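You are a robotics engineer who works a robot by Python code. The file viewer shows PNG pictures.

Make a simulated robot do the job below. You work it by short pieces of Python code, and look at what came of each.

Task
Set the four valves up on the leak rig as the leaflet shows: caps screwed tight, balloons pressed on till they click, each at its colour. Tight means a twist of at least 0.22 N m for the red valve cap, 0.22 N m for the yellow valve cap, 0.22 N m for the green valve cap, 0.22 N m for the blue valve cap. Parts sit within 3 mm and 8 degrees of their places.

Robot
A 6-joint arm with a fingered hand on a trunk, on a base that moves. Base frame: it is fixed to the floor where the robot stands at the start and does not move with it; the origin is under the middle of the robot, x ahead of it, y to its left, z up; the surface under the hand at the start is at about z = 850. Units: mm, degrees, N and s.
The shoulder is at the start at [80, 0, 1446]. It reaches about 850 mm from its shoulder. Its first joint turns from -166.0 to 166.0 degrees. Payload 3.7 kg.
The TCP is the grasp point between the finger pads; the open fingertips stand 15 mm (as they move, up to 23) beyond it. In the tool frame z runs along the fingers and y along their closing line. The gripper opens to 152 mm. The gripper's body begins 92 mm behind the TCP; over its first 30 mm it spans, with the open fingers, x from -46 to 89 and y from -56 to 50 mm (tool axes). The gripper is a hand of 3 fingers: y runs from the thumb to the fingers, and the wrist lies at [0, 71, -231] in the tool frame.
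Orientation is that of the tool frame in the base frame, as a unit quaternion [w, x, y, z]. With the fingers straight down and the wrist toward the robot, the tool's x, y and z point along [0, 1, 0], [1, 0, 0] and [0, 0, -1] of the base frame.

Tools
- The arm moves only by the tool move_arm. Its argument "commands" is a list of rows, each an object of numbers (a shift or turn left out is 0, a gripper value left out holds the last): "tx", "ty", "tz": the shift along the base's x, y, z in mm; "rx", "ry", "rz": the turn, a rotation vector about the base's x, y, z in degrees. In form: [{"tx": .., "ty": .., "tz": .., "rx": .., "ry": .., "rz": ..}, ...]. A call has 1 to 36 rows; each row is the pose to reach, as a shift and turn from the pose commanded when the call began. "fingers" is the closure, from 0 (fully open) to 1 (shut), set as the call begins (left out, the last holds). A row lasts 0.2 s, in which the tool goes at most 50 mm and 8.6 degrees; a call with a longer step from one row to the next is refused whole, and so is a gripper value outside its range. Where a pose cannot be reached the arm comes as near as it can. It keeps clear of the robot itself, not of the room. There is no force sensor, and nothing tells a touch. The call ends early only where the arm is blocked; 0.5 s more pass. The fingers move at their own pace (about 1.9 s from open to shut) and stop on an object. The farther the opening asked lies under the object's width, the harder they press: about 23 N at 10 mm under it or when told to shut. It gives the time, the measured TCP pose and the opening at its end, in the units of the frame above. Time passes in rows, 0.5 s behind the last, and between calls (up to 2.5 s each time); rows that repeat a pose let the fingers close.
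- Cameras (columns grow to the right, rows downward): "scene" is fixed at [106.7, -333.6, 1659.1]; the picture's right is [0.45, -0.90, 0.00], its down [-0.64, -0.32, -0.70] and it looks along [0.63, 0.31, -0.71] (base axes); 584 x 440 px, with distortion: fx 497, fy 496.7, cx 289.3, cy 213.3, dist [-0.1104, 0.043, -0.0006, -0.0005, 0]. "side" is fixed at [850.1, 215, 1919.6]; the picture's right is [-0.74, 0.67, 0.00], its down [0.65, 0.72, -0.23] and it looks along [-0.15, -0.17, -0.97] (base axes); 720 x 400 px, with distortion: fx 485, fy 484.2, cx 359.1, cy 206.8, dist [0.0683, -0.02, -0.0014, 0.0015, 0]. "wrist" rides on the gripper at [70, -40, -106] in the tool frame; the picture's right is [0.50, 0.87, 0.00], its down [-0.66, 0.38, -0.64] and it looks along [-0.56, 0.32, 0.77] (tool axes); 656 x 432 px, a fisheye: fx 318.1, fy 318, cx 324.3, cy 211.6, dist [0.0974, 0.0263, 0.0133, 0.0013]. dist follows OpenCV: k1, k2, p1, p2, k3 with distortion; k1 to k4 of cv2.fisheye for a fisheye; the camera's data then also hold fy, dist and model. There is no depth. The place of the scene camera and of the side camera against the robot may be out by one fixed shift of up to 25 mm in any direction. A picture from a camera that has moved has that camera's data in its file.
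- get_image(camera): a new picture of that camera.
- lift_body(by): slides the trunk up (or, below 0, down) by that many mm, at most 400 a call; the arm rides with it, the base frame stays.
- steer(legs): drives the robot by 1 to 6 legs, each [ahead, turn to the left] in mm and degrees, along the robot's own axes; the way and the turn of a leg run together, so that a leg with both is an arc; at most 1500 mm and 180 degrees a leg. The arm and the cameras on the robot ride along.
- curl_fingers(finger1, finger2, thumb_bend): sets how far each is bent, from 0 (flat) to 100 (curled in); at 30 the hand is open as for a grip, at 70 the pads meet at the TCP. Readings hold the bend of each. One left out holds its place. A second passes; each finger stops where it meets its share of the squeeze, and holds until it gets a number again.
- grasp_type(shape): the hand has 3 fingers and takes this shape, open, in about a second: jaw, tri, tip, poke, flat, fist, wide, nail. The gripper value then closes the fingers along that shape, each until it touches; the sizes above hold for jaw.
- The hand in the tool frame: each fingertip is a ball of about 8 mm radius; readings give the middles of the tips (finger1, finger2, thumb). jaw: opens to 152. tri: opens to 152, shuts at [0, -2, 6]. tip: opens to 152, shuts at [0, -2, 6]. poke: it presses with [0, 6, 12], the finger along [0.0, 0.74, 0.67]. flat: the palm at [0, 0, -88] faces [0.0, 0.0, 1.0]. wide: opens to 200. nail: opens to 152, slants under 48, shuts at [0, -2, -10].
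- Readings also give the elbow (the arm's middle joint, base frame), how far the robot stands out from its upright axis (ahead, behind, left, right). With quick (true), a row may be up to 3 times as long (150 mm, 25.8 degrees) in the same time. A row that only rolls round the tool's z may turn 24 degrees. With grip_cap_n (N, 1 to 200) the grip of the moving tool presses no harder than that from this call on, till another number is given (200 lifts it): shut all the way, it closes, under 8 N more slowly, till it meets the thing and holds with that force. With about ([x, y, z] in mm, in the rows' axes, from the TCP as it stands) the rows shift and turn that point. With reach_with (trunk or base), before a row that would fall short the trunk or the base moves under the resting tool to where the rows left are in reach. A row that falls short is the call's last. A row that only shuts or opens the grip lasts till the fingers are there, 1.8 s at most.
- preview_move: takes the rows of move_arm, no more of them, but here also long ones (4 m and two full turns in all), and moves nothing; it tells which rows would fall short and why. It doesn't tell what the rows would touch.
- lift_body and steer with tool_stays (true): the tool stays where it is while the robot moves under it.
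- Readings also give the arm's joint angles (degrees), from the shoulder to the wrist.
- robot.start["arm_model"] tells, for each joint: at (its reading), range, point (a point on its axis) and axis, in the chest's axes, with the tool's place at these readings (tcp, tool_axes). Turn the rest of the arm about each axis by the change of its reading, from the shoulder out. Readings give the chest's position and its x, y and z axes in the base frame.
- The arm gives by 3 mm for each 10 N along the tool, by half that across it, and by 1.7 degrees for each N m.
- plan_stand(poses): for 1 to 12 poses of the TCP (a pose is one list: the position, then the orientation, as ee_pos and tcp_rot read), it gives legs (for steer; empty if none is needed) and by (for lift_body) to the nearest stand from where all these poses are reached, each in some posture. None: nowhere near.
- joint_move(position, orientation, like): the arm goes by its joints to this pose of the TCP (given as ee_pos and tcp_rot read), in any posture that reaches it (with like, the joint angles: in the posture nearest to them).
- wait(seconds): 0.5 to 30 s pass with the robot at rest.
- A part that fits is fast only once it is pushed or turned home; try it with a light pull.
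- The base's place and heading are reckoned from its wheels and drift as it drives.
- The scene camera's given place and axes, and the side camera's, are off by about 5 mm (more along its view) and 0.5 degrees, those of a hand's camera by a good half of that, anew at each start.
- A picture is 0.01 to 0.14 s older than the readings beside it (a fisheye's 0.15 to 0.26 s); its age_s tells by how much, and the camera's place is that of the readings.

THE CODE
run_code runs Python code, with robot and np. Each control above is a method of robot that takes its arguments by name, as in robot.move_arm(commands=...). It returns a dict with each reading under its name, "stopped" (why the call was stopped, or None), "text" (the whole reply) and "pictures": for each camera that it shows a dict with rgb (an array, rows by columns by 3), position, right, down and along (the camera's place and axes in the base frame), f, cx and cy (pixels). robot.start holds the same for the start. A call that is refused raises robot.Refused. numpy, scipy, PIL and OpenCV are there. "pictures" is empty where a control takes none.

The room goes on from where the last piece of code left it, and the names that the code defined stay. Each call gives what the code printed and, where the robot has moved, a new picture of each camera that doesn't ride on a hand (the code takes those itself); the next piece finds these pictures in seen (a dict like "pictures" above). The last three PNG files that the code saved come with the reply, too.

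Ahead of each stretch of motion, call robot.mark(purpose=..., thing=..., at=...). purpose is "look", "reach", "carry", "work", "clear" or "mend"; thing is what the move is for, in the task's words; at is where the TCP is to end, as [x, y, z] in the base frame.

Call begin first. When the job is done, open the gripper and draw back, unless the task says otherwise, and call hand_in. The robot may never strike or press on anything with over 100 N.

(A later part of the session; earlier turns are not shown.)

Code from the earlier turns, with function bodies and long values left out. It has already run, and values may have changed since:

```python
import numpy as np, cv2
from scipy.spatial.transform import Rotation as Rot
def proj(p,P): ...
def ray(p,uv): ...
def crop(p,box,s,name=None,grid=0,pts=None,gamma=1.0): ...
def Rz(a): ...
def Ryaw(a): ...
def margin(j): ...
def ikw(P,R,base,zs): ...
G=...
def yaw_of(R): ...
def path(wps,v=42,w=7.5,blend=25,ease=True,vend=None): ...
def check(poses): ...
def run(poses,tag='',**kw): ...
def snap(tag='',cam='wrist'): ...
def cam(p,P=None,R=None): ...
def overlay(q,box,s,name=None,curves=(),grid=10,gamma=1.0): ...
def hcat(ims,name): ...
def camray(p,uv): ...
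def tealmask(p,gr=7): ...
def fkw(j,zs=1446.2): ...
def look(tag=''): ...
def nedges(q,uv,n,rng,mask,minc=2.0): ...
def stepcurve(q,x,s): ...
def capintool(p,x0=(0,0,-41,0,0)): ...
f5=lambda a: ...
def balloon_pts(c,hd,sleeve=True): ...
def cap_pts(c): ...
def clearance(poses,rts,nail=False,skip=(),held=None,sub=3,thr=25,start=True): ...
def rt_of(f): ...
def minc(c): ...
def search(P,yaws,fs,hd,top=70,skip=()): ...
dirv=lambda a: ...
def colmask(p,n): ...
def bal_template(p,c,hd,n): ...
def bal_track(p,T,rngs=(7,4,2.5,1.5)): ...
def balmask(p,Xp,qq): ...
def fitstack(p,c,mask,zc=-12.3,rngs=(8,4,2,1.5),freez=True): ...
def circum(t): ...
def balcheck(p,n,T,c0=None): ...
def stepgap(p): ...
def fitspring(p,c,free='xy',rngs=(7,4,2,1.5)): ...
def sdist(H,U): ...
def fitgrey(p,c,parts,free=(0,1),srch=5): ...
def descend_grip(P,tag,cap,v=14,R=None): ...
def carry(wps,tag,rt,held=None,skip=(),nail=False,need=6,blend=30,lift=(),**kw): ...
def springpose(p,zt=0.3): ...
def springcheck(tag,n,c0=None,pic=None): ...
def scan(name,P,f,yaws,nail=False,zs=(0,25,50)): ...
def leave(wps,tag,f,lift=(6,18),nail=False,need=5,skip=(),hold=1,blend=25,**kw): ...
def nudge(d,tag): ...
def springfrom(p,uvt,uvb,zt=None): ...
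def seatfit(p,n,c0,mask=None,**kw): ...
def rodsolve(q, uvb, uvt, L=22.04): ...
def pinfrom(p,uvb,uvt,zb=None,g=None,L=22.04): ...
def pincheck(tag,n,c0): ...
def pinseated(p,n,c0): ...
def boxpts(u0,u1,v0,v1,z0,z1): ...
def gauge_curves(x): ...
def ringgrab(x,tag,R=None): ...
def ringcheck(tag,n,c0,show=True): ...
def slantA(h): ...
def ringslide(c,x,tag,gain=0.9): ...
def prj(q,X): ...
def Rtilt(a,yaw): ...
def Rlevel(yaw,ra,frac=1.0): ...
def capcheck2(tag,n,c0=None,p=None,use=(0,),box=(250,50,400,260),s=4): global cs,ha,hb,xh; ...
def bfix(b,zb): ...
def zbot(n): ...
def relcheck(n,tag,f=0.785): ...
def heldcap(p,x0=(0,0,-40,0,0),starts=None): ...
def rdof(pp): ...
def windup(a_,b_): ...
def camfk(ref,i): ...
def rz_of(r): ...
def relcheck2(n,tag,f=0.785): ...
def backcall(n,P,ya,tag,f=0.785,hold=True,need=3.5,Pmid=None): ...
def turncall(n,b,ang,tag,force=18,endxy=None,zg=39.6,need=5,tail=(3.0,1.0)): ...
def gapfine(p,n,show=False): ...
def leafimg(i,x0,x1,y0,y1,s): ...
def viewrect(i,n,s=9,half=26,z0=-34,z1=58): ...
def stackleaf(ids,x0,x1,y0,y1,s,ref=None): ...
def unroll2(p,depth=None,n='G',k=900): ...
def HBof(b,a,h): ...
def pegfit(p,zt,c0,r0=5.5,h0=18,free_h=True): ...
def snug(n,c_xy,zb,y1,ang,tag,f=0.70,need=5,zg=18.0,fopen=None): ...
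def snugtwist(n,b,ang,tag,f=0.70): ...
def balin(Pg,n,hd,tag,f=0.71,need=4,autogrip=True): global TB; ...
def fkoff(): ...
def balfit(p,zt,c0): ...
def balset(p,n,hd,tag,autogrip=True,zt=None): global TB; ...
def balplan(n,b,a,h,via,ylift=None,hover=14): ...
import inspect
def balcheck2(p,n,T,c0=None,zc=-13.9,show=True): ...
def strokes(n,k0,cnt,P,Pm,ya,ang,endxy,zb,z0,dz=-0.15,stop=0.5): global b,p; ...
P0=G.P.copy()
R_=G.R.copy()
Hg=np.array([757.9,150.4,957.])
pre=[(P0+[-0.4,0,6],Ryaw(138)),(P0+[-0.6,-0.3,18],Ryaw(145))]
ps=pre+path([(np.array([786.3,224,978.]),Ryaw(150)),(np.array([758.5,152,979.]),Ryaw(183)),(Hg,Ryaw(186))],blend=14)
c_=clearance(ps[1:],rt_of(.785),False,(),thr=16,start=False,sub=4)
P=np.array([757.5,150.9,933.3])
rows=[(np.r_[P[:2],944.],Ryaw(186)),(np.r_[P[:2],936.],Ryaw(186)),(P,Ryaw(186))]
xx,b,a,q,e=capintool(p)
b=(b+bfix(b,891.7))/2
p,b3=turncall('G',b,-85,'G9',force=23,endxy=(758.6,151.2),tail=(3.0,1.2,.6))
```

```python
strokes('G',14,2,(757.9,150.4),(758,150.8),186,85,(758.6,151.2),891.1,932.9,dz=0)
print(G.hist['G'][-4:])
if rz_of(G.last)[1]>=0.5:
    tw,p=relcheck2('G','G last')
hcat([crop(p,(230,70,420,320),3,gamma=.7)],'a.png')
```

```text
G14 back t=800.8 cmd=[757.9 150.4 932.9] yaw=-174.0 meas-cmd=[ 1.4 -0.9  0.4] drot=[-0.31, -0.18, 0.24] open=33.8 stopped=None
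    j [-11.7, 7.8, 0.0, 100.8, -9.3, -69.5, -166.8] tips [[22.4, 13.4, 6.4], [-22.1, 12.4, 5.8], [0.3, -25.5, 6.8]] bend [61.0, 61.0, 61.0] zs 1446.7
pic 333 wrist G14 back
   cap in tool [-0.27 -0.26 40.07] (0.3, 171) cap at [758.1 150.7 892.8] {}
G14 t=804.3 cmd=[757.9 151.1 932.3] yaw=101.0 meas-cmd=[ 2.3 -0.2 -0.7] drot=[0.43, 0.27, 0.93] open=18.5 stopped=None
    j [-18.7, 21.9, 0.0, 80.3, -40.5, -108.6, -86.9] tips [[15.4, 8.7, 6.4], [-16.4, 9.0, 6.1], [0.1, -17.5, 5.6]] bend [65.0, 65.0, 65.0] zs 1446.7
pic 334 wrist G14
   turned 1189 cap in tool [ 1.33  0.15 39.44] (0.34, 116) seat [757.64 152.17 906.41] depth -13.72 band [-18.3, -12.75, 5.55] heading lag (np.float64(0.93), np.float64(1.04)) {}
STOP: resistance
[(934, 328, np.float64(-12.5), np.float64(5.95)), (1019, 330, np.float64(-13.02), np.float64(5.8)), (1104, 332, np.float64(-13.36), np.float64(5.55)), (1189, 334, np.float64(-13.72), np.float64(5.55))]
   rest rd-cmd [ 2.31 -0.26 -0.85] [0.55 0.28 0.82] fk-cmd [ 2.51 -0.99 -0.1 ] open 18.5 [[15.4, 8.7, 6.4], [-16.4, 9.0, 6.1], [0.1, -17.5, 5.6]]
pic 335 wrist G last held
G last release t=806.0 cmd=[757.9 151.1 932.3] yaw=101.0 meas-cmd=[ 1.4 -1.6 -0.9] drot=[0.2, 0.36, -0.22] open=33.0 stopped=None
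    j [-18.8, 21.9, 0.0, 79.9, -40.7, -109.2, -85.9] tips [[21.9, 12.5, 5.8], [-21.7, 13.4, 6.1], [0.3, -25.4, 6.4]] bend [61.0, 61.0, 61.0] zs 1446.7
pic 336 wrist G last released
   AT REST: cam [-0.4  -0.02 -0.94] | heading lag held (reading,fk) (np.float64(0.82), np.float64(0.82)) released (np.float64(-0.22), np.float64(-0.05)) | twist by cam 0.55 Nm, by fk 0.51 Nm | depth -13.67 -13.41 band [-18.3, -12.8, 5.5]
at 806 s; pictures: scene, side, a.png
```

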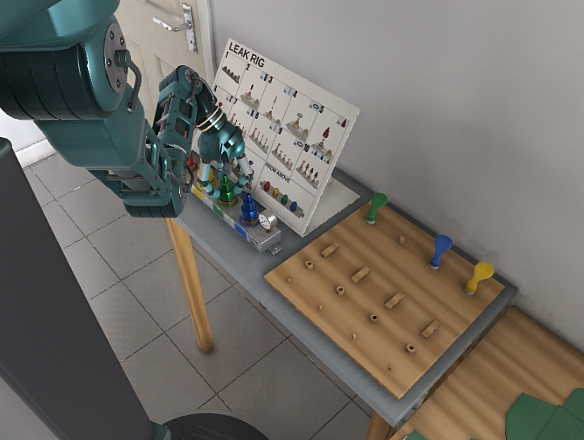

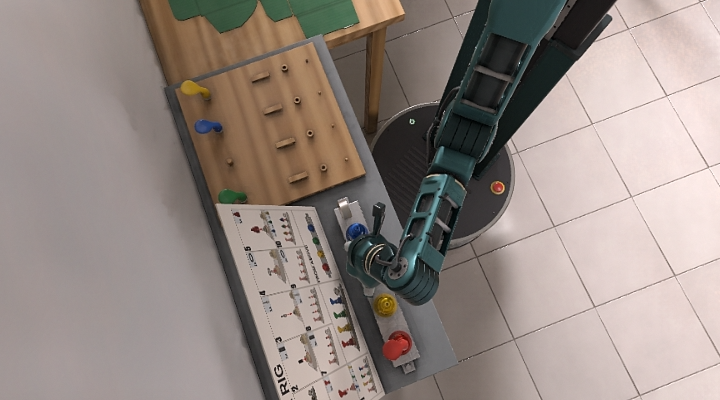

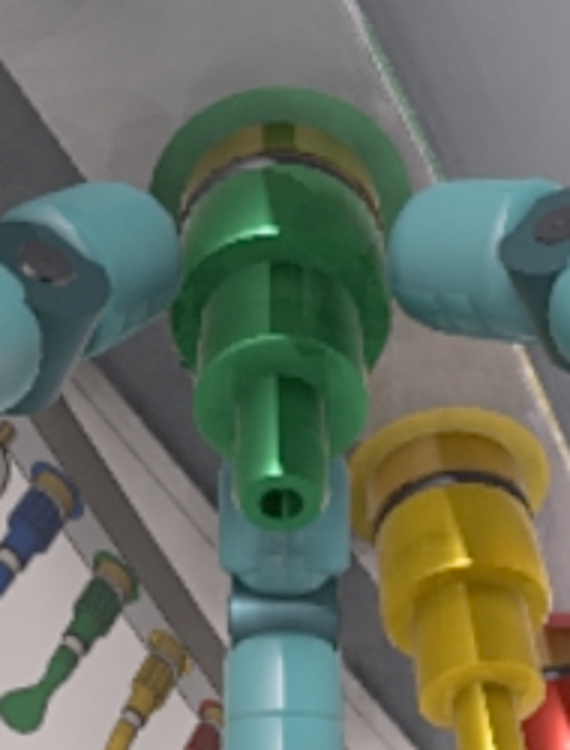

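```python
G.obs['capG']=cap_pts([758.5,150.0,890.3])
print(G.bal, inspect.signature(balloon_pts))
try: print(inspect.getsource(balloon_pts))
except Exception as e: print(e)
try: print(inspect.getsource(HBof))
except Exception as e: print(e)
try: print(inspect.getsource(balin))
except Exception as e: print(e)
keep=G.obs
base={n:np.r_[np.array(G.seat[n])[:2],931.3] for n in 'RYGB'}
for n,nb in (('Y','RG'),('G','YB'),('B','G')):
    G.obs={k:v for k,v in keep.items() if k in ('leaf','gauge') or k.startswith('cap')}
    G.obs.pop('cap'+n)
    for m in nb+n: G.obs['bal'+m]=balloon_pts(base[m],-21)
    for y in range(80,156,6):
        P=base[n]+[0,0,21.3]
        c1=clearance([(P+[0,0,z],Ryaw(y)) for z in (0,20,40)],17,False,('bal'+n,),thr=18,start=False)
        c2=clearance([(P,Ryaw(y))]*2,rt_of(.71),False,(),thr=18,start=False)
        c3=clearance([(P,Ryaw(y))]*2,rt_of(.76),False,(),thr=18,start=False)
        print(n,y,'jm',round(margin(ikw(P,Ryaw(y),G.base,G.zs))),'shut',{k:v[:2] for k,v in c1.items()},'| .76',{k:v[:2] for k,v in c3.items()},'| .71',{k:v[:2] for k,v in c2.items()})
G.obs=keep
```

```text
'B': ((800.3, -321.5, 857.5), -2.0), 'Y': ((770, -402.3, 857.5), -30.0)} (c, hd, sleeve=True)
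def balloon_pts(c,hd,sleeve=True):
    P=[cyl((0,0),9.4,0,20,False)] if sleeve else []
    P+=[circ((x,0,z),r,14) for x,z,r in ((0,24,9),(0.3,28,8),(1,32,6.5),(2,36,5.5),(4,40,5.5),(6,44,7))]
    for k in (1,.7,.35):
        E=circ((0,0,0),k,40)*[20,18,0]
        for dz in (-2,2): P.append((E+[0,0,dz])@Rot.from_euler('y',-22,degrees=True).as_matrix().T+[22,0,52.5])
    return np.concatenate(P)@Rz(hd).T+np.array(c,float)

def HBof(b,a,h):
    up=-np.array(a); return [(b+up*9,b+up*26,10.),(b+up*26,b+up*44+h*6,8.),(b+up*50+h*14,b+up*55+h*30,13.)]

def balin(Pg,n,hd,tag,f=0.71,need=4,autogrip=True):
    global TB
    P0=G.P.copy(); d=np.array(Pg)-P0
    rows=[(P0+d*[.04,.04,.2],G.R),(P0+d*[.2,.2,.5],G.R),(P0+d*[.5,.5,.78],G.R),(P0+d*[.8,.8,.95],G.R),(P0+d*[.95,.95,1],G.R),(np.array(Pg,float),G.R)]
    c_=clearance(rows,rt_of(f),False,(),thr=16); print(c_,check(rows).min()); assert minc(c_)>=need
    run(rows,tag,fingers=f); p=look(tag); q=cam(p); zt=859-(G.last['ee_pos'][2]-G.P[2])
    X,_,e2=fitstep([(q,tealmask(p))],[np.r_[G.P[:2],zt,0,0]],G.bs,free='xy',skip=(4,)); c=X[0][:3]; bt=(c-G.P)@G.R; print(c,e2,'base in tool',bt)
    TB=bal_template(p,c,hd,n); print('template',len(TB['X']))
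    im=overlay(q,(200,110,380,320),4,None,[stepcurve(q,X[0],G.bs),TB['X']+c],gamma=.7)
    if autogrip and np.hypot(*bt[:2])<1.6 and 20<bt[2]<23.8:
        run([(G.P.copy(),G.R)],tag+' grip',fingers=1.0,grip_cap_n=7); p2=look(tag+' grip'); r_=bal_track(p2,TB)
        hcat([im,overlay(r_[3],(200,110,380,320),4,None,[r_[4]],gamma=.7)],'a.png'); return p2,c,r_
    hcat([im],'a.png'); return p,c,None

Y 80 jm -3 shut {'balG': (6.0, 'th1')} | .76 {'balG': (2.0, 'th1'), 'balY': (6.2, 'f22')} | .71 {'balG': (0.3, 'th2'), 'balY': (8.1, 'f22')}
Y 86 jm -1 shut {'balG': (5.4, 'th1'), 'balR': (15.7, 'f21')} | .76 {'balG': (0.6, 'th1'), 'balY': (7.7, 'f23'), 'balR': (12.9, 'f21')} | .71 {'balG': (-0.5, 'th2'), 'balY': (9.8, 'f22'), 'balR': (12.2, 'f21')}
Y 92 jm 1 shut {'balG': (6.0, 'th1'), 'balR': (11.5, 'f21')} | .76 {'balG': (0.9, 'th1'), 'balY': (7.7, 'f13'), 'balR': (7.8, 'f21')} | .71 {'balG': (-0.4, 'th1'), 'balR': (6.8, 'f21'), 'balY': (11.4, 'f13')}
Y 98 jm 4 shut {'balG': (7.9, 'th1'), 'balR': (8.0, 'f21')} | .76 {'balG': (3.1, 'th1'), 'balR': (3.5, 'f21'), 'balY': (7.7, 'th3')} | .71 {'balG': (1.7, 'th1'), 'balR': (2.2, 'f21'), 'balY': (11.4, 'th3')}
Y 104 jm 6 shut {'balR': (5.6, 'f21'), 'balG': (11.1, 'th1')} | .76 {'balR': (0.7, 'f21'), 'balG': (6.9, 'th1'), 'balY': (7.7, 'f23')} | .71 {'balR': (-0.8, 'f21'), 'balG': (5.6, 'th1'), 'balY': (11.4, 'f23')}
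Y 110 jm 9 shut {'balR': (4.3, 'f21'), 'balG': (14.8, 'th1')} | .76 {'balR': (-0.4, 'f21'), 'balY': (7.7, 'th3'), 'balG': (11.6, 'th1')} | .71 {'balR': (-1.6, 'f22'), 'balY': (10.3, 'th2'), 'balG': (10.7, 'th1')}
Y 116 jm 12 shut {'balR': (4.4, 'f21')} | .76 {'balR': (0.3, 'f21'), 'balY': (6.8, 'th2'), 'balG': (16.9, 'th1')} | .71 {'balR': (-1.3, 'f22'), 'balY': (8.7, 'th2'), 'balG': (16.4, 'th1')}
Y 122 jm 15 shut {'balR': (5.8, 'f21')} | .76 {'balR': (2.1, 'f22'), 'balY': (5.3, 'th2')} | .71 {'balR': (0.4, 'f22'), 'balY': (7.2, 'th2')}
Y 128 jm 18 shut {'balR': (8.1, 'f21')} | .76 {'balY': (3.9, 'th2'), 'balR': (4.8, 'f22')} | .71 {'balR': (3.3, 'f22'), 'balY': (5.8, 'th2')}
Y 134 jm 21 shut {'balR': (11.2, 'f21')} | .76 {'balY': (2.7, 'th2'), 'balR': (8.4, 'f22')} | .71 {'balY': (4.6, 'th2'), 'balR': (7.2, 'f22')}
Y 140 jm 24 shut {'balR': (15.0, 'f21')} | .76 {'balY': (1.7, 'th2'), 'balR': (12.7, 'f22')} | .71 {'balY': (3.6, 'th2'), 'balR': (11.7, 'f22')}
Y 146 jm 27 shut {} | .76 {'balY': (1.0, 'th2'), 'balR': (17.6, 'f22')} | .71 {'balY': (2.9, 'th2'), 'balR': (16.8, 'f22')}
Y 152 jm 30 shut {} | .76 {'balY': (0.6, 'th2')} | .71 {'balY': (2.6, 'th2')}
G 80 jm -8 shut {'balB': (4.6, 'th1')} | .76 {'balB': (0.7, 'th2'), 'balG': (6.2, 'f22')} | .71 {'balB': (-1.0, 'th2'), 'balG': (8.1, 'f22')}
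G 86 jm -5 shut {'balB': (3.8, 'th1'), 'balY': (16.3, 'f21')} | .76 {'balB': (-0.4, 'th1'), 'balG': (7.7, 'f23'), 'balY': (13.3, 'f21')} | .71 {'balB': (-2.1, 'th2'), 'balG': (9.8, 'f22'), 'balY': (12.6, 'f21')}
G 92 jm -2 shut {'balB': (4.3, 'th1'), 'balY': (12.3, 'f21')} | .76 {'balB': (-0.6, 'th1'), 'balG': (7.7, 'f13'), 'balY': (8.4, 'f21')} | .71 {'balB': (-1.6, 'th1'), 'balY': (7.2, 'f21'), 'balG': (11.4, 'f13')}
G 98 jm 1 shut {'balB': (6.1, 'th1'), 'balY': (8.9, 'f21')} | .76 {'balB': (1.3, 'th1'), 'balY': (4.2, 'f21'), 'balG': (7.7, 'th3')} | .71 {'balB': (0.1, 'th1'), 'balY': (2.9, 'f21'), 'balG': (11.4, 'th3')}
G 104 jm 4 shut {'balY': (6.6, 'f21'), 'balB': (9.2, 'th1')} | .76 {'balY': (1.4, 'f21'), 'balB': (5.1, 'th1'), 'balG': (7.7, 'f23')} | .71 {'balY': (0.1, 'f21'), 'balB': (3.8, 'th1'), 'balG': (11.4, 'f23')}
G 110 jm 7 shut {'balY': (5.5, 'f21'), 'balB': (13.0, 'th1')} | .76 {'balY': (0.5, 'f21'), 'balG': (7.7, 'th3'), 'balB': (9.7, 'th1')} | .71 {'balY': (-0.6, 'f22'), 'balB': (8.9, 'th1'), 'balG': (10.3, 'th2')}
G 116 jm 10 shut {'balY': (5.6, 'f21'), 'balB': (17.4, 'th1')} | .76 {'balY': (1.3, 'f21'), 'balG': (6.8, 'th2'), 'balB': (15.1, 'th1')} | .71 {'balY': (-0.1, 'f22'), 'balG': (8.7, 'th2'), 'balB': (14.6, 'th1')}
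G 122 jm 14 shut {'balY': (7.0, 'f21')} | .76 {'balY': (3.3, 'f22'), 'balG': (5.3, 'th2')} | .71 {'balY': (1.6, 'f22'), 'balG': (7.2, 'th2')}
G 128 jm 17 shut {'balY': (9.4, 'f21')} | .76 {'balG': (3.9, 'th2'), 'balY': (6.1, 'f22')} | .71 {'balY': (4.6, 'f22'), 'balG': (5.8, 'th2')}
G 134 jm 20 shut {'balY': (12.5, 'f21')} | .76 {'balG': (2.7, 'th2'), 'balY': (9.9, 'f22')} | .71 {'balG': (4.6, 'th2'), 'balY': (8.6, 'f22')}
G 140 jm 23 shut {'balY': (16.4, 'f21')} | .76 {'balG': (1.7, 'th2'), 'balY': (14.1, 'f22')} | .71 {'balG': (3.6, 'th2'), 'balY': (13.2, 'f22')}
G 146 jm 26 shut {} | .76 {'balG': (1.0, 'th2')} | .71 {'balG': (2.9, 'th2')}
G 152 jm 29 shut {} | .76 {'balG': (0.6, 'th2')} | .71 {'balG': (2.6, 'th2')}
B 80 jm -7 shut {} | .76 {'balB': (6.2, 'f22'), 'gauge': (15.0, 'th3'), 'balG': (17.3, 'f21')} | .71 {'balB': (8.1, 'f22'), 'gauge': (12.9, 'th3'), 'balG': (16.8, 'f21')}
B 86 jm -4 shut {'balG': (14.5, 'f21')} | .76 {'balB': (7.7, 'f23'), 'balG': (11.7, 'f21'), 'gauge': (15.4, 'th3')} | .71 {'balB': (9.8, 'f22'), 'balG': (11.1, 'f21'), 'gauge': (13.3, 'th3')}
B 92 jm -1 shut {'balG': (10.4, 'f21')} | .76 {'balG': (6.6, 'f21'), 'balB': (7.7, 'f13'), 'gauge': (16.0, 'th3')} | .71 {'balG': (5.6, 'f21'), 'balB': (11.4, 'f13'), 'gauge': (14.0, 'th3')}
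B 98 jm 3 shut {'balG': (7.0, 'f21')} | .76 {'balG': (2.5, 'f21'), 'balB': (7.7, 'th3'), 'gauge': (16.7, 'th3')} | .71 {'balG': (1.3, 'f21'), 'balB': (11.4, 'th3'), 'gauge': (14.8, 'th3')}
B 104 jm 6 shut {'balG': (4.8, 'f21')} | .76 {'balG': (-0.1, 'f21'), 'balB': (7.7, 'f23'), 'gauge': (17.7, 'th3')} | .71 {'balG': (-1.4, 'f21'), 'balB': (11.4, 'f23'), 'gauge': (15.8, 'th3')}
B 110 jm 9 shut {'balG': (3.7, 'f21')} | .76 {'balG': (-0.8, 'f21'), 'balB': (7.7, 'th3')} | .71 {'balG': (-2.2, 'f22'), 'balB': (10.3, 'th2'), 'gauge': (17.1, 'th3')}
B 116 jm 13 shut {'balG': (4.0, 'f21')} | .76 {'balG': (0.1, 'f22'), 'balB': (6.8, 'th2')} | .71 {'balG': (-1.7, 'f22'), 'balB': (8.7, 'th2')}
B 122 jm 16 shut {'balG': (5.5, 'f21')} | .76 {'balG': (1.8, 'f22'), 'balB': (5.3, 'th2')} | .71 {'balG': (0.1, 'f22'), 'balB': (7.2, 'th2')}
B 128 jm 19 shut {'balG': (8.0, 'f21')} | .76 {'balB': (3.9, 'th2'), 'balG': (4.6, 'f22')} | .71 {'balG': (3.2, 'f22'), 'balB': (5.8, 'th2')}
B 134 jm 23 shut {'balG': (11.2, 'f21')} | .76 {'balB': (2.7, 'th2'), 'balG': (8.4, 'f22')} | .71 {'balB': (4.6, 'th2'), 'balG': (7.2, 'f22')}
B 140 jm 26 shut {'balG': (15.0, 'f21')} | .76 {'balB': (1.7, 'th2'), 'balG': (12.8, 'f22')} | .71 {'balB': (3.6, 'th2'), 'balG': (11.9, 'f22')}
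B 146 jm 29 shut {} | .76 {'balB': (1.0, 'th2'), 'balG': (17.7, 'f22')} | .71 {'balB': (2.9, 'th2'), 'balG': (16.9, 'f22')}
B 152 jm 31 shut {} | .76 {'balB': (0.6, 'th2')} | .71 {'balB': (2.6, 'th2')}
at 806 s; pictures: none, as the robot has not moved
```

```python
for zs in (1446,1400,1370,1340,1310,1280):
    out=[]
    for n in 'YGB':
        c,hd=G.bal[n]; c=np.array(c)
        out.append(n+' pick '+str([ (y,round(min(margin(ikw(c+[0,0,z],Ryaw(y),G.base,zs)) for z in (21.7,70)))) for y in ({'Y':(116,124,130),'G':(125,133),'B':(125,135,145,152)}[n])]))
        out.append('place '+str([ (y,round(min(margin(ikw(base[n]+[0,0,z],Ryaw(y),G.base,zs)) for z in (12,85)))) for y in (110,133)]))
    print(zs,*out,sep='\n   ')
print([ (k,G.pics[k].get('tag')) for k in list(G.pics)[:14]] if isinstance(G.pics,dict) else [(i,q.get('tag')) for i,q in enumerate(G.pics[:14])])
```

```text
1446
   Y pick [(116, -99), (124, -99), (130, -99)]
   place [(110, 0), (133, 11)]
   G pick [(125, 37), (133, 27)]
   place [(110, -2), (133, 10)]
   B pick [(125, 15), (135, 1), (145, -2), (152, 8)]
   place [(110, 0), (133, 11)]
1400
   Y pick [(116, 15), (124, 4), (130, -4)]
   place [(110, -6), (133, 5)]
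   G pick [(125, 32), (133, 23)]
   place [(110, -8), (133, 3)]
   B pick [(125, 12), (135, -1), (145, -3), (152, 6)]
   place [(110, -7), (133, 3)]
1370
   Y pick [(116, 13), (124, 3), (130, -4)]
   place [(110, -9), (133, 1)]
   G pick [(125, 29), (133, 21)]
   place [(110, -11), (133, -1)]
   B pick [(125, 11), (135, -1), (145, -3), (152, 5)]
   place [(110, -10), (133, -2)]
1340
   Y pick [(116, 12), (124, 2), (130, -5)]
   place [(110, -12), (133, -2)]
   G pick [(125, 27), (133, 19)]
   place [(110, -14), (133, -5)]
   B pick [(125, 9), (135, -2), (145, -3), (152, 4)]
   place [(110, -14), (133, -6)]
1310
   Y pick [(116, 10), (124, 2), (130, -5)]
   place [(110, -15), (133, -6)]
   G pick [(125, 25), (133, 17)]
   place [(110, -17), (133, -9)]
   B pick [(125, 8), (135, -2), (145, -4), (152, 3)]
   place [(110, -17), (133, -11)]
1280
   Y pick [(116, 9), (124, 1), (130, -5)]
   place [(110, -17), (133, -9)]
   G pick [(125, 23), (133, 16)]
   place [(110, -19), (133, -12)]
   B pick [(125, 7), (135, -2), (145, -4), (152, 3)]
   place [(110, -19), (133, -15)]
[(0, 'start'), (1, 'preDrive'), (2, 'postDrive'), (3, 'hoverS1'), (4, 'hoverS1b'), (5, 'atS1'), (6, 'atS1b'), (7, 'gripS1'), (8, 'overG'), (9, 'hoverR'), (10, 'hoverR rest'), (11, 'hoverR wait'), (12, 'aboveR'), (13, 'inR')]
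at 806 s; pictures: none, as the robot has not moved
```

```python
import cv2
from PIL import Image
s=robot.get_image(camera='scene')['pictures']['scene']['rgb']; d=robot.get_image(camera='side')['pictures']['side']['rgb']
print([ (i,q.get('tag')) for i,q in enumerate(G.pics) if q.get('tag') and ('leaf' in q.get('tag') or 'Drive' in q.get('tag'))])
import glob,os
print(sorted(glob.glob('*.png')))
im=Image.fromarray(s[30:245,185:370]).resize((185*5,215*5),Image.LANCZOS); im.save('a.png')
im=Image.fromarray(d[195:400,210:400]).resize((190*5,205*5),Image.LANCZOS).rotate(-100,expand=True); im.save('b.png')
```

```text
[(1, 'preDrive'), (2, 'postDrive')]
['a.png', 'b.png', 'c.png', 'scene.png', 'side.png', 'wrist.png']
at 806 s; pictures: a.png, b.png
```

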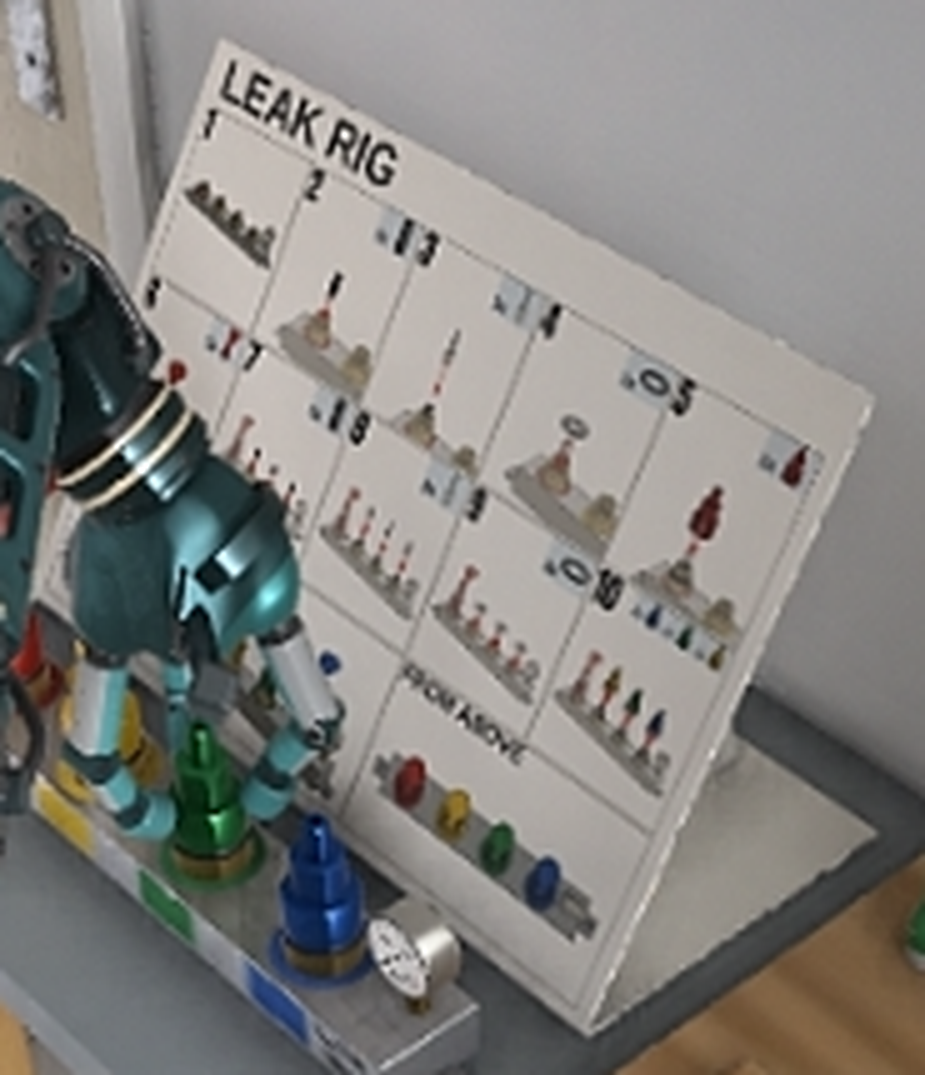

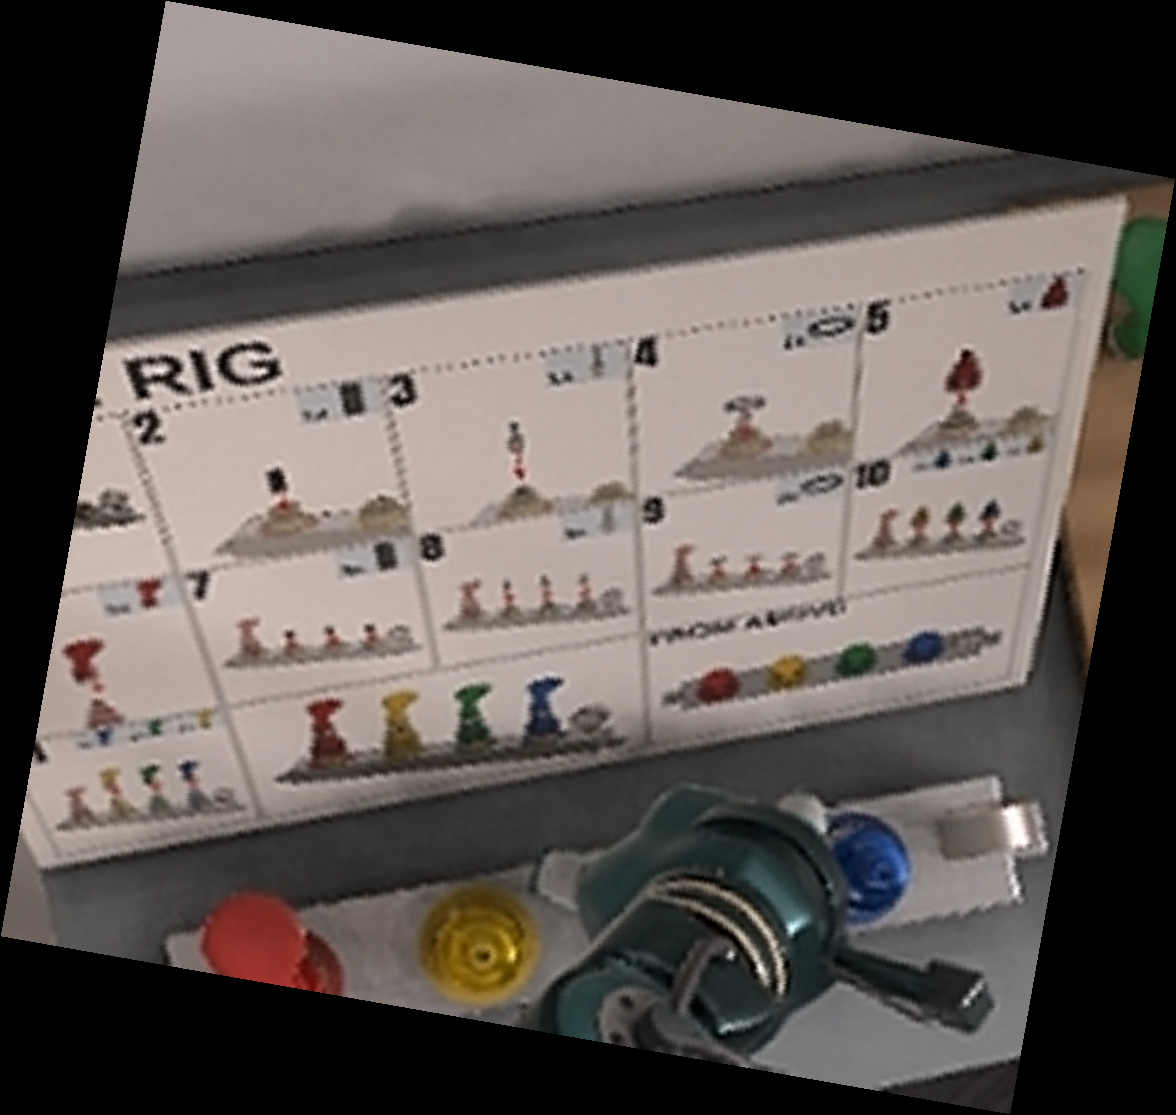

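```python
print([j['range'] for j in robot.start['arm_model']['joints']] if 'joints' in robot.start['arm_model'] else robot.start['arm_model'])
for zs in (1446,1420,1405):
  for n,ys in (('Y',(112,118,122,126)),('B',(120,126,132,140,152,158)),('G',(133,))):
    c,hd=G.bal[n]; c=np.array(c)
    for y in ys:
        for z in (21.7,70):
            j=ikw(c+[0,0,z],Ryaw(y),G.base,zs); print(zs,n,y,z,None if j is None else np.round(j,0),round(margin(j)))
print(np.round(ikw(base['B']+[0,0,85],Ryaw(110),G.base,1446)),np.round(ikw(base['B']+[0,0,12],Ryaw(110),G.base,1446)))
```

```text
{'at': [7.68, 49.85, 0.0, 25.67, -5.45, -115.17, -8.22], 'range': [[-164.0, 164.0], [-66.0, 124.0], [0.0, 0.0], [2.0, 147.0], [-164.0, 164.0], [-115.0, 55.0], [-172.0, 172.0]], 'point': [[79.9, 0.0, 98.3], [79.9, 0.0, 0.1], [157.5, -10.4, -66.0], [360.9, -37.9, -193.2], [432.6, -47.5, -248.1], [603.3, -70.6, -292.6], [558.3, -70.6, -346.2]], 'axis': [[0.0, 0.0, -1.0], [-0.1337, -0.991, 0.0], [0.0, 0.0, 0.0], [-0.1337, -0.991, 0.0], [0.9595, -0.1295, -0.25], [-0.1096, -0.9897, 0.092], [-0.6428, -0.0001, -0.7661]], 'slides': [False, False, False, False, False, False, False], 'tcp': [532.6, -70.6, -523.1], 'tool_axes': [[0.0, 1.0, -0.0001], [1.0, 0.0, 0.0], [0.0, -0.0001, -1.0]]}
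1446 Y 112 21.7 None -99
1446 Y 112 70 [  52.   47.    0.   33.  -22.  -45. -146.] 26
1446 Y 118 21.7 None -99
1446 Y 118 70 [  53.   46.    0.   36.  -16.  -44. -155.] 17
1446 Y 122 21.7 None -99
1446 Y 122 70 [  53.   45.    0.   37.  -12.  -43. -162.] 10
1446 Y 126 21.7 None -99
1446 Y 126 70 [  54.   45.    0.   37.   -7.  -43. -169.] 3
1446 B 120 21.7 [  44.   40.    0.   36.  -23.  -41. -143.] 29
1446 B 120 70 [  44.   36.    0.   54.  -19.  -54. -150.] 22
1446 B 126 21.7 [  45.   39.    0.   38.  -17.  -40. -154.] 18
1446 B 126 70 [  45.   35.    0.   56.  -14.  -53. -159.] 13
1446 B 132 21.7 [  46.   38.    0.   40.  -10.  -39. -164.] 8
1446 B 132 70 [  46.   35.    0.   56.   -8.  -52. -167.] 5
1446 B 140 21.7 [  47.   38.    0.   40.   -1.  -38. -178.] -6
1446 B 140 70 [  47.   35.    0.   57.   -1.  -52. -179.] -7
1446 B 152 21.7 [ 48.  38.   0.  39.  13. -39. 160.] 12
1446 B 152 70 [ 48.  35.   0.  56.  10. -52. 164.] 8
1446 B 158 21.7 [ 49.  39.   0.  38.  20. -40. 150.] 22
1446 B 158 70 [ 49.  36.   0.  55.  16. -54. 155.] 17
1446 G 133 21.7 [  25.   32.    0.   51.  -25.  -50. -139.] 33
1446 G 133 70 [  25.   30.    0.   65.  -22.  -61. -145.] 27
1420 Y 112 21.7 None -99
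1420 Y 112 70 [  52.   44.    0.   44.  -19.  -52. -150.] 22
1420 Y 118 21.7 None -99
1420 Y 118 70 [  53.   44.    0.   46.  -14.  -51. -158.] 14
1420 Y 122 21.7 [  53.   50.    0.   20.  -15.  -32. -158.] 14
1420 Y 122 70 [  53.   43.    0.   46.  -10.  -51. -164.] 8
1420 Y 126 21.7 [  54.   49.    0.   22.   -9.  -32. -166.] 6
1420 Y 126 70 [  54.   43.    0.   47.   -7.  -50. -170.] 2
1420 B 120 21.7 [  44.   37.    0.   48.  -20.  -49. -148.] 24
1420 B 120 70 [  44.   36.    0.   61.  -17.  -60. -153.] 19
1420 B 126 21.7 [  45.   36.    0.   49.  -15.  -48. -157.] 15
1420 B 126 70 [  45.   35.    0.   62.  -13.  -59. -160.] 12
1420 B 132 21.7 [  46.   36.    0.   50.   -9.  -47. -166.] 6
1420 B 132 70 [  46.   35.    0.   63.   -8.  -58. -168.] 4
1420 B 140 21.7 [  47.   36.    0.   50.   -1.  -46. -179.] -7
1420 B 140 70 [  47.   34.    0.   63.   -1.  -58. -179.] -7
1420 B 152 21.7 [ 48.  36.   0.  50.  11. -47. 162.] 10
1420 B 152 70 [ 48.  35.   0.  63.  10. -58. 165.] 7
1420 B 158 21.7 [ 49.  37.   0.  48.  17. -48. 153.] 19
1420 B 158 70 [ 49.  35.   0.  62.  15. -59. 157.] 15
1420 G 133 21.7 [  25.   31.    0.   59.  -23.  -56. -143.] 29
1420 G 133 70 [  25.   30.    0.   70.  -21.  -66. -147.] 25
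1405 Y 112 21.7 [  52.   48.    0.   29.  -23.  -42. -144.] 27
1405 Y 112 70 [  52.   44.    0.   48.  -18.  -56. -151.] 21
1405 Y 118 21.7 [  53.   47.    0.   32.  -17.  -41. -154.] 18
1405 Y 118 70 [  53.   43.    0.   50.  -13.  -55. -159.] 13
1405 Y 122 21.7 [  53.   46.    0.   33.  -12.  -40. -161.] 11
1405 Y 122 70 [  53.   43.    0.   51.  -10.  -54. -165.] 7
1405 Y 126 21.7 [  54.   46.    0.   34.   -8.  -40. -168.] 4
1405 Y 126 70 [  54.   42.    0.   51.   -6.  -54. -170.] 2
1405 B 120 21.7 [  44.   36.    0.   52.  -19.  -53. -150.] 22
1405 B 120 70 [  44.   36.    0.   64.  -17.  -63. -154.] 18
1405 B 126 21.7 [  45.   36.    0.   54.  -14.  -51. -158.] 14
1405 B 126 70 [  45.   35.    0.   65.  -12.  -62. -161.] 11
1405 B 132 21.7 [  46.   35.    0.   54.   -8.  -50. -167.] 5
1405 B 132 70 [  46.   35.    0.   66.   -7.  -61. -169.] 3
1405 B 140 21.7 [  47.   35.    0.   55.   -1.  -50. -179.] -7
1405 B 140 70 [  47.   35.    0.   66.   -1.  -61. -179.] -7
1405 B 152 21.7 [ 48.  35.   0.  54.  11. -51. 163.] 9
1405 B 152 70 [ 48.  35.   0.  66.   9. -61. 166.] 6
1405 B 158 21.7 [ 49.  36.   0.  53.  16. -52. 155.] 17
1405 B 158 70 [ 49.  35.   0.  65.  14. -62. 158.] 14
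1405 G 133 21.7 [  25.   31.    0.   63.  -22.  -59. -144.] 28
1405 G 133 70 [  25.   31.    0.   73.  -20.  -69. -149.] 23
[ -11.   15.    0.  110.  -45. -115. -115.] [ -11.   11.    0.   99.  -42. -104. -104.]
at 806 s; pictures: none, as the robot has not moved
```

```python
def balreach_opts(n,y,f=.71):
    c,hd=G.bal[n]; Pg=np.array(c,float)+[0,0,21.7]; out=[]
    for al in range(int(y+35),int(y+76),8):
        for m in (26,30,34):
            Pb=Pg+m*dirv(al)+[0,0,14]; d=Pg-Pb
            rows=[(Pb+[0,0,70],Ryaw(y)),(Pb+[0,0,35],Ryaw(y)),(Pb,Ryaw(y))]
            r2=[(Pb,Ryaw(y))]+[(Pb+d*s,Ryaw(y)) for s in ([.04,.04,.2],[.2,.2,.5],[.5,.5,.78],[.8,.8,.95],[1,1,1])]
            c1=clearance(rows,rt_of(f),False,(),thr=16,start=False,sub=6); c2=clearance(r2,rt_of(f),False,(),thr=16,start=False,sub=2)
            out.append((min(minc(c1),minc(c2)),minc(c1),minc(c2),al,m,round(min(margin(ikw(P_,R_,G.base,G.zs)) for P_,R_ in rows+r2[-1:]))))
    out.sort(key=lambda r:(-r[0],-r[1])); return out[:6]
for y in (126,130): print(y,balreach_opts('B',y))
```

```text
126 [(7.2, 10.4, 7.2, 185, 26, 8), (7.1, 14.2, 7.1, 185, 34, 7), (7.0, 12.1, 7.0, 185, 30, 8), (5.5, 8.1, 5.5, 193, 26, 8), (5.4, 11.3, 5.4, 193, 34, 7), (5.3, 9.4, 5.3, 193, 30, 7)]
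130 [(7.1, 10.0, 7.1, 189, 26, 3), (7.0, 14.2, 7.0, 189, 34, 2), (7.0, 12.1, 7.0, 189, 30, 3), (5.4, 8.0, 5.4, 197, 26, 3), (5.3, 11.5, 5.3, 197, 34, 2), (5.3, 9.4, 5.3, 197, 30, 2)]
at 806 s; pictures: none, as the robot has not moved
```

```python
y=128; n='B'; c,hd=G.bal[n]; Pg=np.array(c,float)+[0,0,21.7]; Pb=Pg+30*dirv(184)+[0,0,14]
P0=G.P.copy(); R_=G.R.copy()
pre=[(P0+[0,-0.3,7],Ryaw(105)),(P0+[0,-0.5,20],Ryaw(112))]
G.P,G.R=pre[-1]
ps=pre+path([(np.array([757.5,148,979.]),Ryaw(119)),(np.array([752,20,982.]),Ryaw(124)),(Pb+[-2,45,68],Ryaw(y-2)),(Pb+[0,0,42],Ryaw(y)),(Pb,Ryaw(y))],blend=18)
G.P,G.R=P0,R_
c_=clearance(ps[1:],rt_of(.71),False,(),thr=20,start=False,sub=4); m=check(ps); print(len(ps),c_,m); assert minc(c_)>=6 and m.min()>=3
robot.mark(purpose='reach',thing='blue balloon',at=[float(v) for v in np.round(Pg,1)])
run(ps,'to balB',fingers=.71)
p=look('beside balB'); q=cam(p)
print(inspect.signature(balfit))
zt=858.3-fkoff()[2]; X,e2=balfit(p,zt,Pg); print(X,e2)
hcat([overlay(q,(200,40,440,320),4,None,[stepcurve(q,X,G.bs),balloon_pts(X[:3],hd,False)],gamma=.7)],'a.png')
```

```text
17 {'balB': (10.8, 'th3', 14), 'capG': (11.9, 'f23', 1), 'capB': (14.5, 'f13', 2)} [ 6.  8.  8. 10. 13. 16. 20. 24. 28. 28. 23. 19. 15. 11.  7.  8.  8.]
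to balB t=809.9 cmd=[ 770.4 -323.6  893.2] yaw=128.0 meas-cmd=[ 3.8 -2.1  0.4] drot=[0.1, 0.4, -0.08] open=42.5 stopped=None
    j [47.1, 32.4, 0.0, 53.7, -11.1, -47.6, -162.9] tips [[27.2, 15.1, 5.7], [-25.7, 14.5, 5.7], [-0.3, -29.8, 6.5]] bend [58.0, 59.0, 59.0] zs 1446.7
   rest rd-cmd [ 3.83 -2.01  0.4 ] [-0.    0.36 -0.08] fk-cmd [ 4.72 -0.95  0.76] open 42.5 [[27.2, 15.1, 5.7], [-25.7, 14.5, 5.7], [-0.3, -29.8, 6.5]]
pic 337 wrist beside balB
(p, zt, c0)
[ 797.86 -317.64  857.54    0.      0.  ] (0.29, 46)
at 810 s; pictures: scene, side, a.png
```

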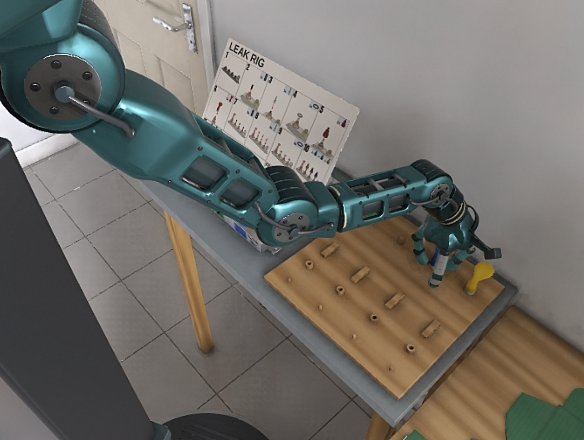

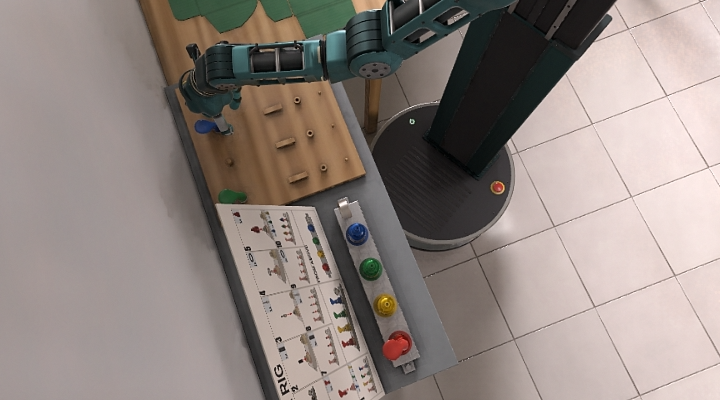

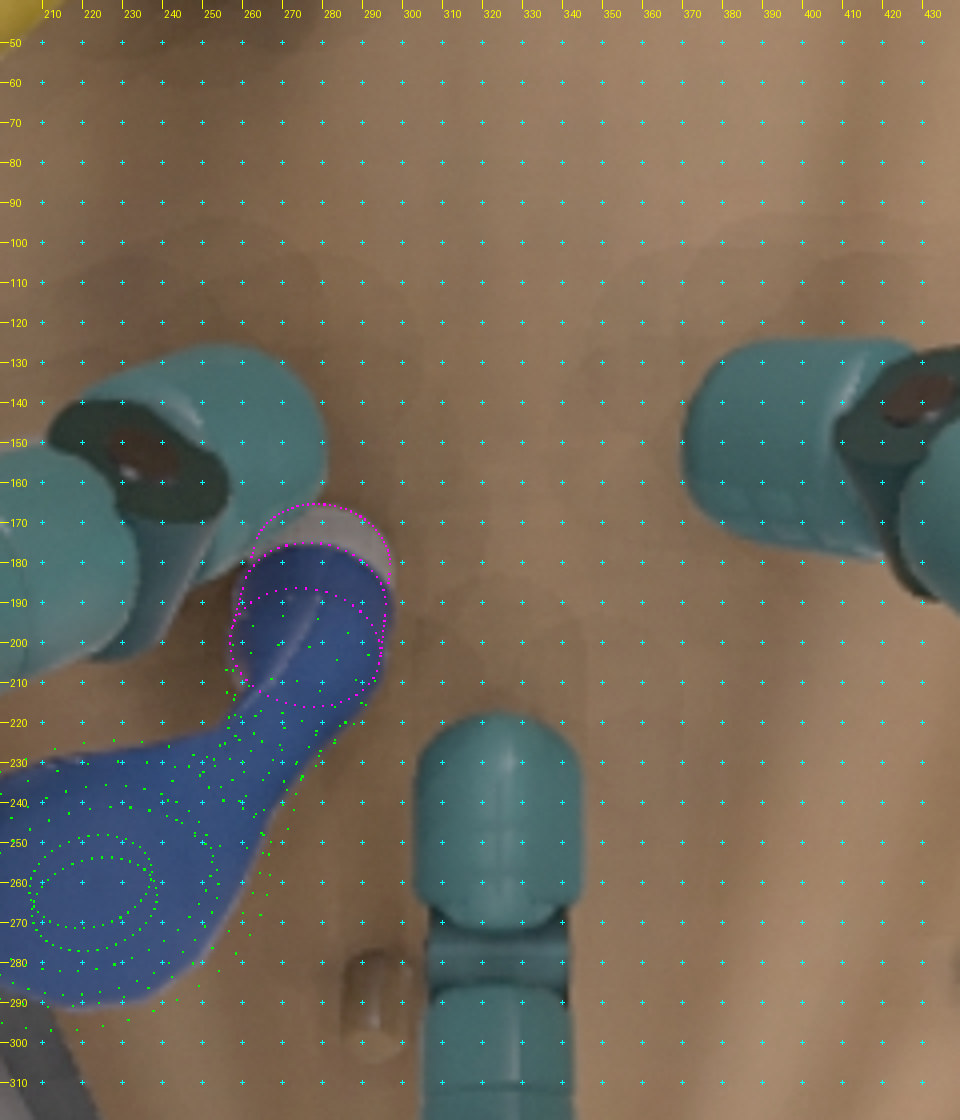

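```python
XB=X.copy(); pB=p
ids=[(i,q.get('tag')) for i,q in enumerate(G.pics) if q.get('tag') and 'bal' in q.get('tag')]; print(ids)
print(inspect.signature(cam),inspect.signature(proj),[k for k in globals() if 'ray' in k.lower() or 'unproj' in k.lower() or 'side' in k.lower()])
def full(i): 
    return Image.fromarray(G.pics[i]['rgb'])
sel=[i for i,t in ids if t in ('beside balR3','beside balR','over balR','balR pull 4')]+[303,337]
print(sel)
W=Image.new('RGB',(656*2,432*3))
for k,i in enumerate(sel[:6]): W.paste(full(i),((k%2)*656,(k//2)*432))
W.save('a.png')
```

```text
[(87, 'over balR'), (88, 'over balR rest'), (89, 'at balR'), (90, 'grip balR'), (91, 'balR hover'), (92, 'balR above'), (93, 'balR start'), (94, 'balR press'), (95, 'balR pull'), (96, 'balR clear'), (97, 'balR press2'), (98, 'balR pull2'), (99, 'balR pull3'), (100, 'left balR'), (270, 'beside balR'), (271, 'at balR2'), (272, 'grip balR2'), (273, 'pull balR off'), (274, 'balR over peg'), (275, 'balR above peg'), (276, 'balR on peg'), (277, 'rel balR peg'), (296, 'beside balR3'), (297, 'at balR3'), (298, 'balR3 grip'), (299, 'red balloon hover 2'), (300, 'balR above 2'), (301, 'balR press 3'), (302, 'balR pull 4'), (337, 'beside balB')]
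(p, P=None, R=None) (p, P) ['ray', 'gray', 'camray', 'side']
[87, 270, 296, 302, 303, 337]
at 810 s; pictures: a.png
```

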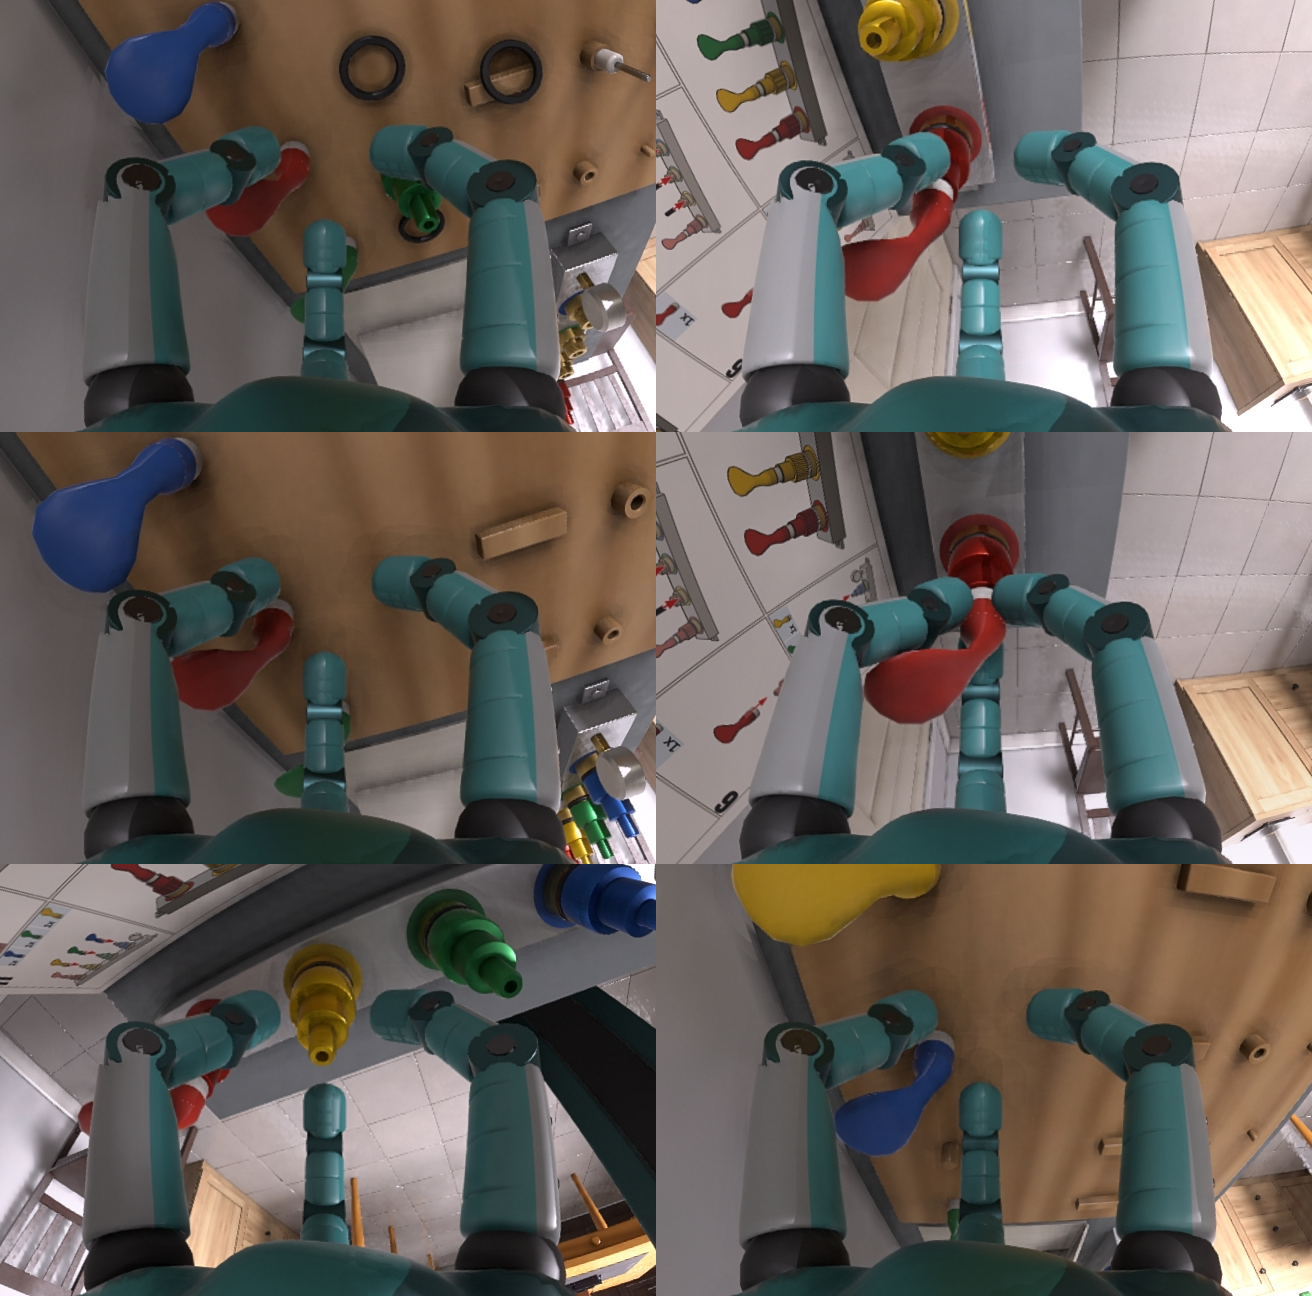

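```python
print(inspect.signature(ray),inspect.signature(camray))
HUE={'B':(112,14),'R':(0,9),'G':(66,14),'Y':(24,8)}
def colmask(p,n,smin=None):
    hsv=cv2.cvtColor(cv2.GaussianBlur(p['rgb'],(0,0),0.6),cv2.COLOR_RGB2HSV).astype(float); h0,dh=HUE[n]
    d=np.abs((hsv[...,0]-h0+90)%180-90); return (d<dh)&(hsv[...,1]>(smin or {'B':75,'R':125,'G':75,'Y':175}[n]))
def rays(q,uv):
    uv=np.asarray(uv,float).reshape(-1,1,2); K=np.array([[318.1,0,324.3],[0,318.,211.6],[0,0,1]]); 
    x=(uv[:,0,0]-324.3)/318.1; y_=(uv[:,0,1]-211.6)/318.; td=np.hypot(x,y_); t=td.copy(); k=[0.0974,0.0263,0.0133,0.0013]
    for _ in range(20): t=td/(1+k[0]*t**2+k[1]*t**4+k[2]*t**6+k[3]*t**8)*.5+t*.5
    s=np.sin(t)/np.maximum(td,1e-9); return (x*s)[:,None]*q['right']+(y_*s)[:,None]*q['down']+np.cos(t)[:,None]*q['along']
def headcont(p,n,c,hd,q=None):
    q=cam(p) if q is None else q; m=colmask(p,n).astype(np.uint8); hc=np.array(c)+22*dirv(hd)+[0,0,52]; u=proj(q,hc[None])[0]
    nl,lab=cv2.connectedComponents(m); l=lab[int(u[1]),int(u[0])]; assert l>0
    cs_,_=cv2.findContours((lab==l).astype(np.uint8),cv2.RETR_EXTERNAL,cv2.CHAIN_APPROX_NONE); C=max(cs_,key=len)[:,0].astype(float)
    Cs=np.stack([np.convolve(np.r_[C[-4:,k],C[:,k],C[:4,k]],np.ones(9)/9,'valid') for k in (0,1)],1); T=np.roll(Cs,-2,0)-np.roll(Cs,2,0); T/=np.linalg.norm(T,axis=1)[:,None]+1e-9; N=np.c_[T[:,1],-T[:,0]]
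    E,ok=nedges(q,Cs,N,2.0,np.zeros(m.shape,bool)); tm=tealmask(p,4); ij=Cs.round().astype(int)
    ok&=~tm[ij[:,1],ij[:,0]]&(ij[:,0]>3)&(ij[:,1]>3)&(ij[:,0]<652)&(ij[:,1]<428)
    return q,E[ok]
def ell_res(q,E,c,hd,s):
    xc,zc,a_,b_,c_,tl=s; M=Rz(hd)@Rot.from_euler('y',-tl,degrees=True).as_matrix(); C=np.array(c)+Rz(hd)@[xc,0,zc]
    o=((q['position']-C)@M)/[a_,b_,c_]; D=(rays(q,E)@M)/[a_,b_,c_]; D/=np.linalg.norm(D,axis=1)[:,None]
    X=o-(D@o)[:,None]*D; r=np.linalg.norm(X,axis=1); nn=np.linalg.norm(X/r[:,None]/[a_,b_,c_],axis=1)
    return (r-1)/nn, X[:,0]/r
views=[]
for i in (88,296,297,337):
    pp=G.pics[i]; c0=np.array(G.bal['B'][0],float)
    try:
        r=pp['rd']; off=fkw(r['joint angles'],r['chest position'][2])[0]-pp['cmdP']
        Xi,e=balfit(pp,858.3-off[2],c0-[off[0]-2,off[1]+1.5,0]); print(i,Xi[:3],e,off)
        q,E=headcont(pp,'B',Xi[:3],-2); views.append((i,q,E,Xi))
    except Exception as ex: print(i,repr(ex))
ims=[]
for i,q,E,Xi in views:
    u=proj(q,(Xi[:3]+[10,0,30])[None])[0]; x0=int(np.clip(u[0]-110,0,436)); y0=int(np.clip(u[1]-80,0,252))
    ims.append(overlay(q,(x0,y0,x0+200,y0+180),2,None,[stepcurve(q,Xi,G.bs),q['position']+100*rays(q,E)],gamma=.7))
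hcat(ims,'a.png')
```

```text
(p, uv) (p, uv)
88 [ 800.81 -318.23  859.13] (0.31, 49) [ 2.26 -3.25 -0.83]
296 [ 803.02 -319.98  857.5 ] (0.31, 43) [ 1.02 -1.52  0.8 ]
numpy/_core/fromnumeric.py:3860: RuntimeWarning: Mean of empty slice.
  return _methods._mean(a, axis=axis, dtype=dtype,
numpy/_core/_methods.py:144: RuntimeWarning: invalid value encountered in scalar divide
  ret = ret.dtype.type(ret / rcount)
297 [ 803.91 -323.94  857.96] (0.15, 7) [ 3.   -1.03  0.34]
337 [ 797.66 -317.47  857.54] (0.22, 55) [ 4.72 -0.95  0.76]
at 810 s; pictures: a.png
```

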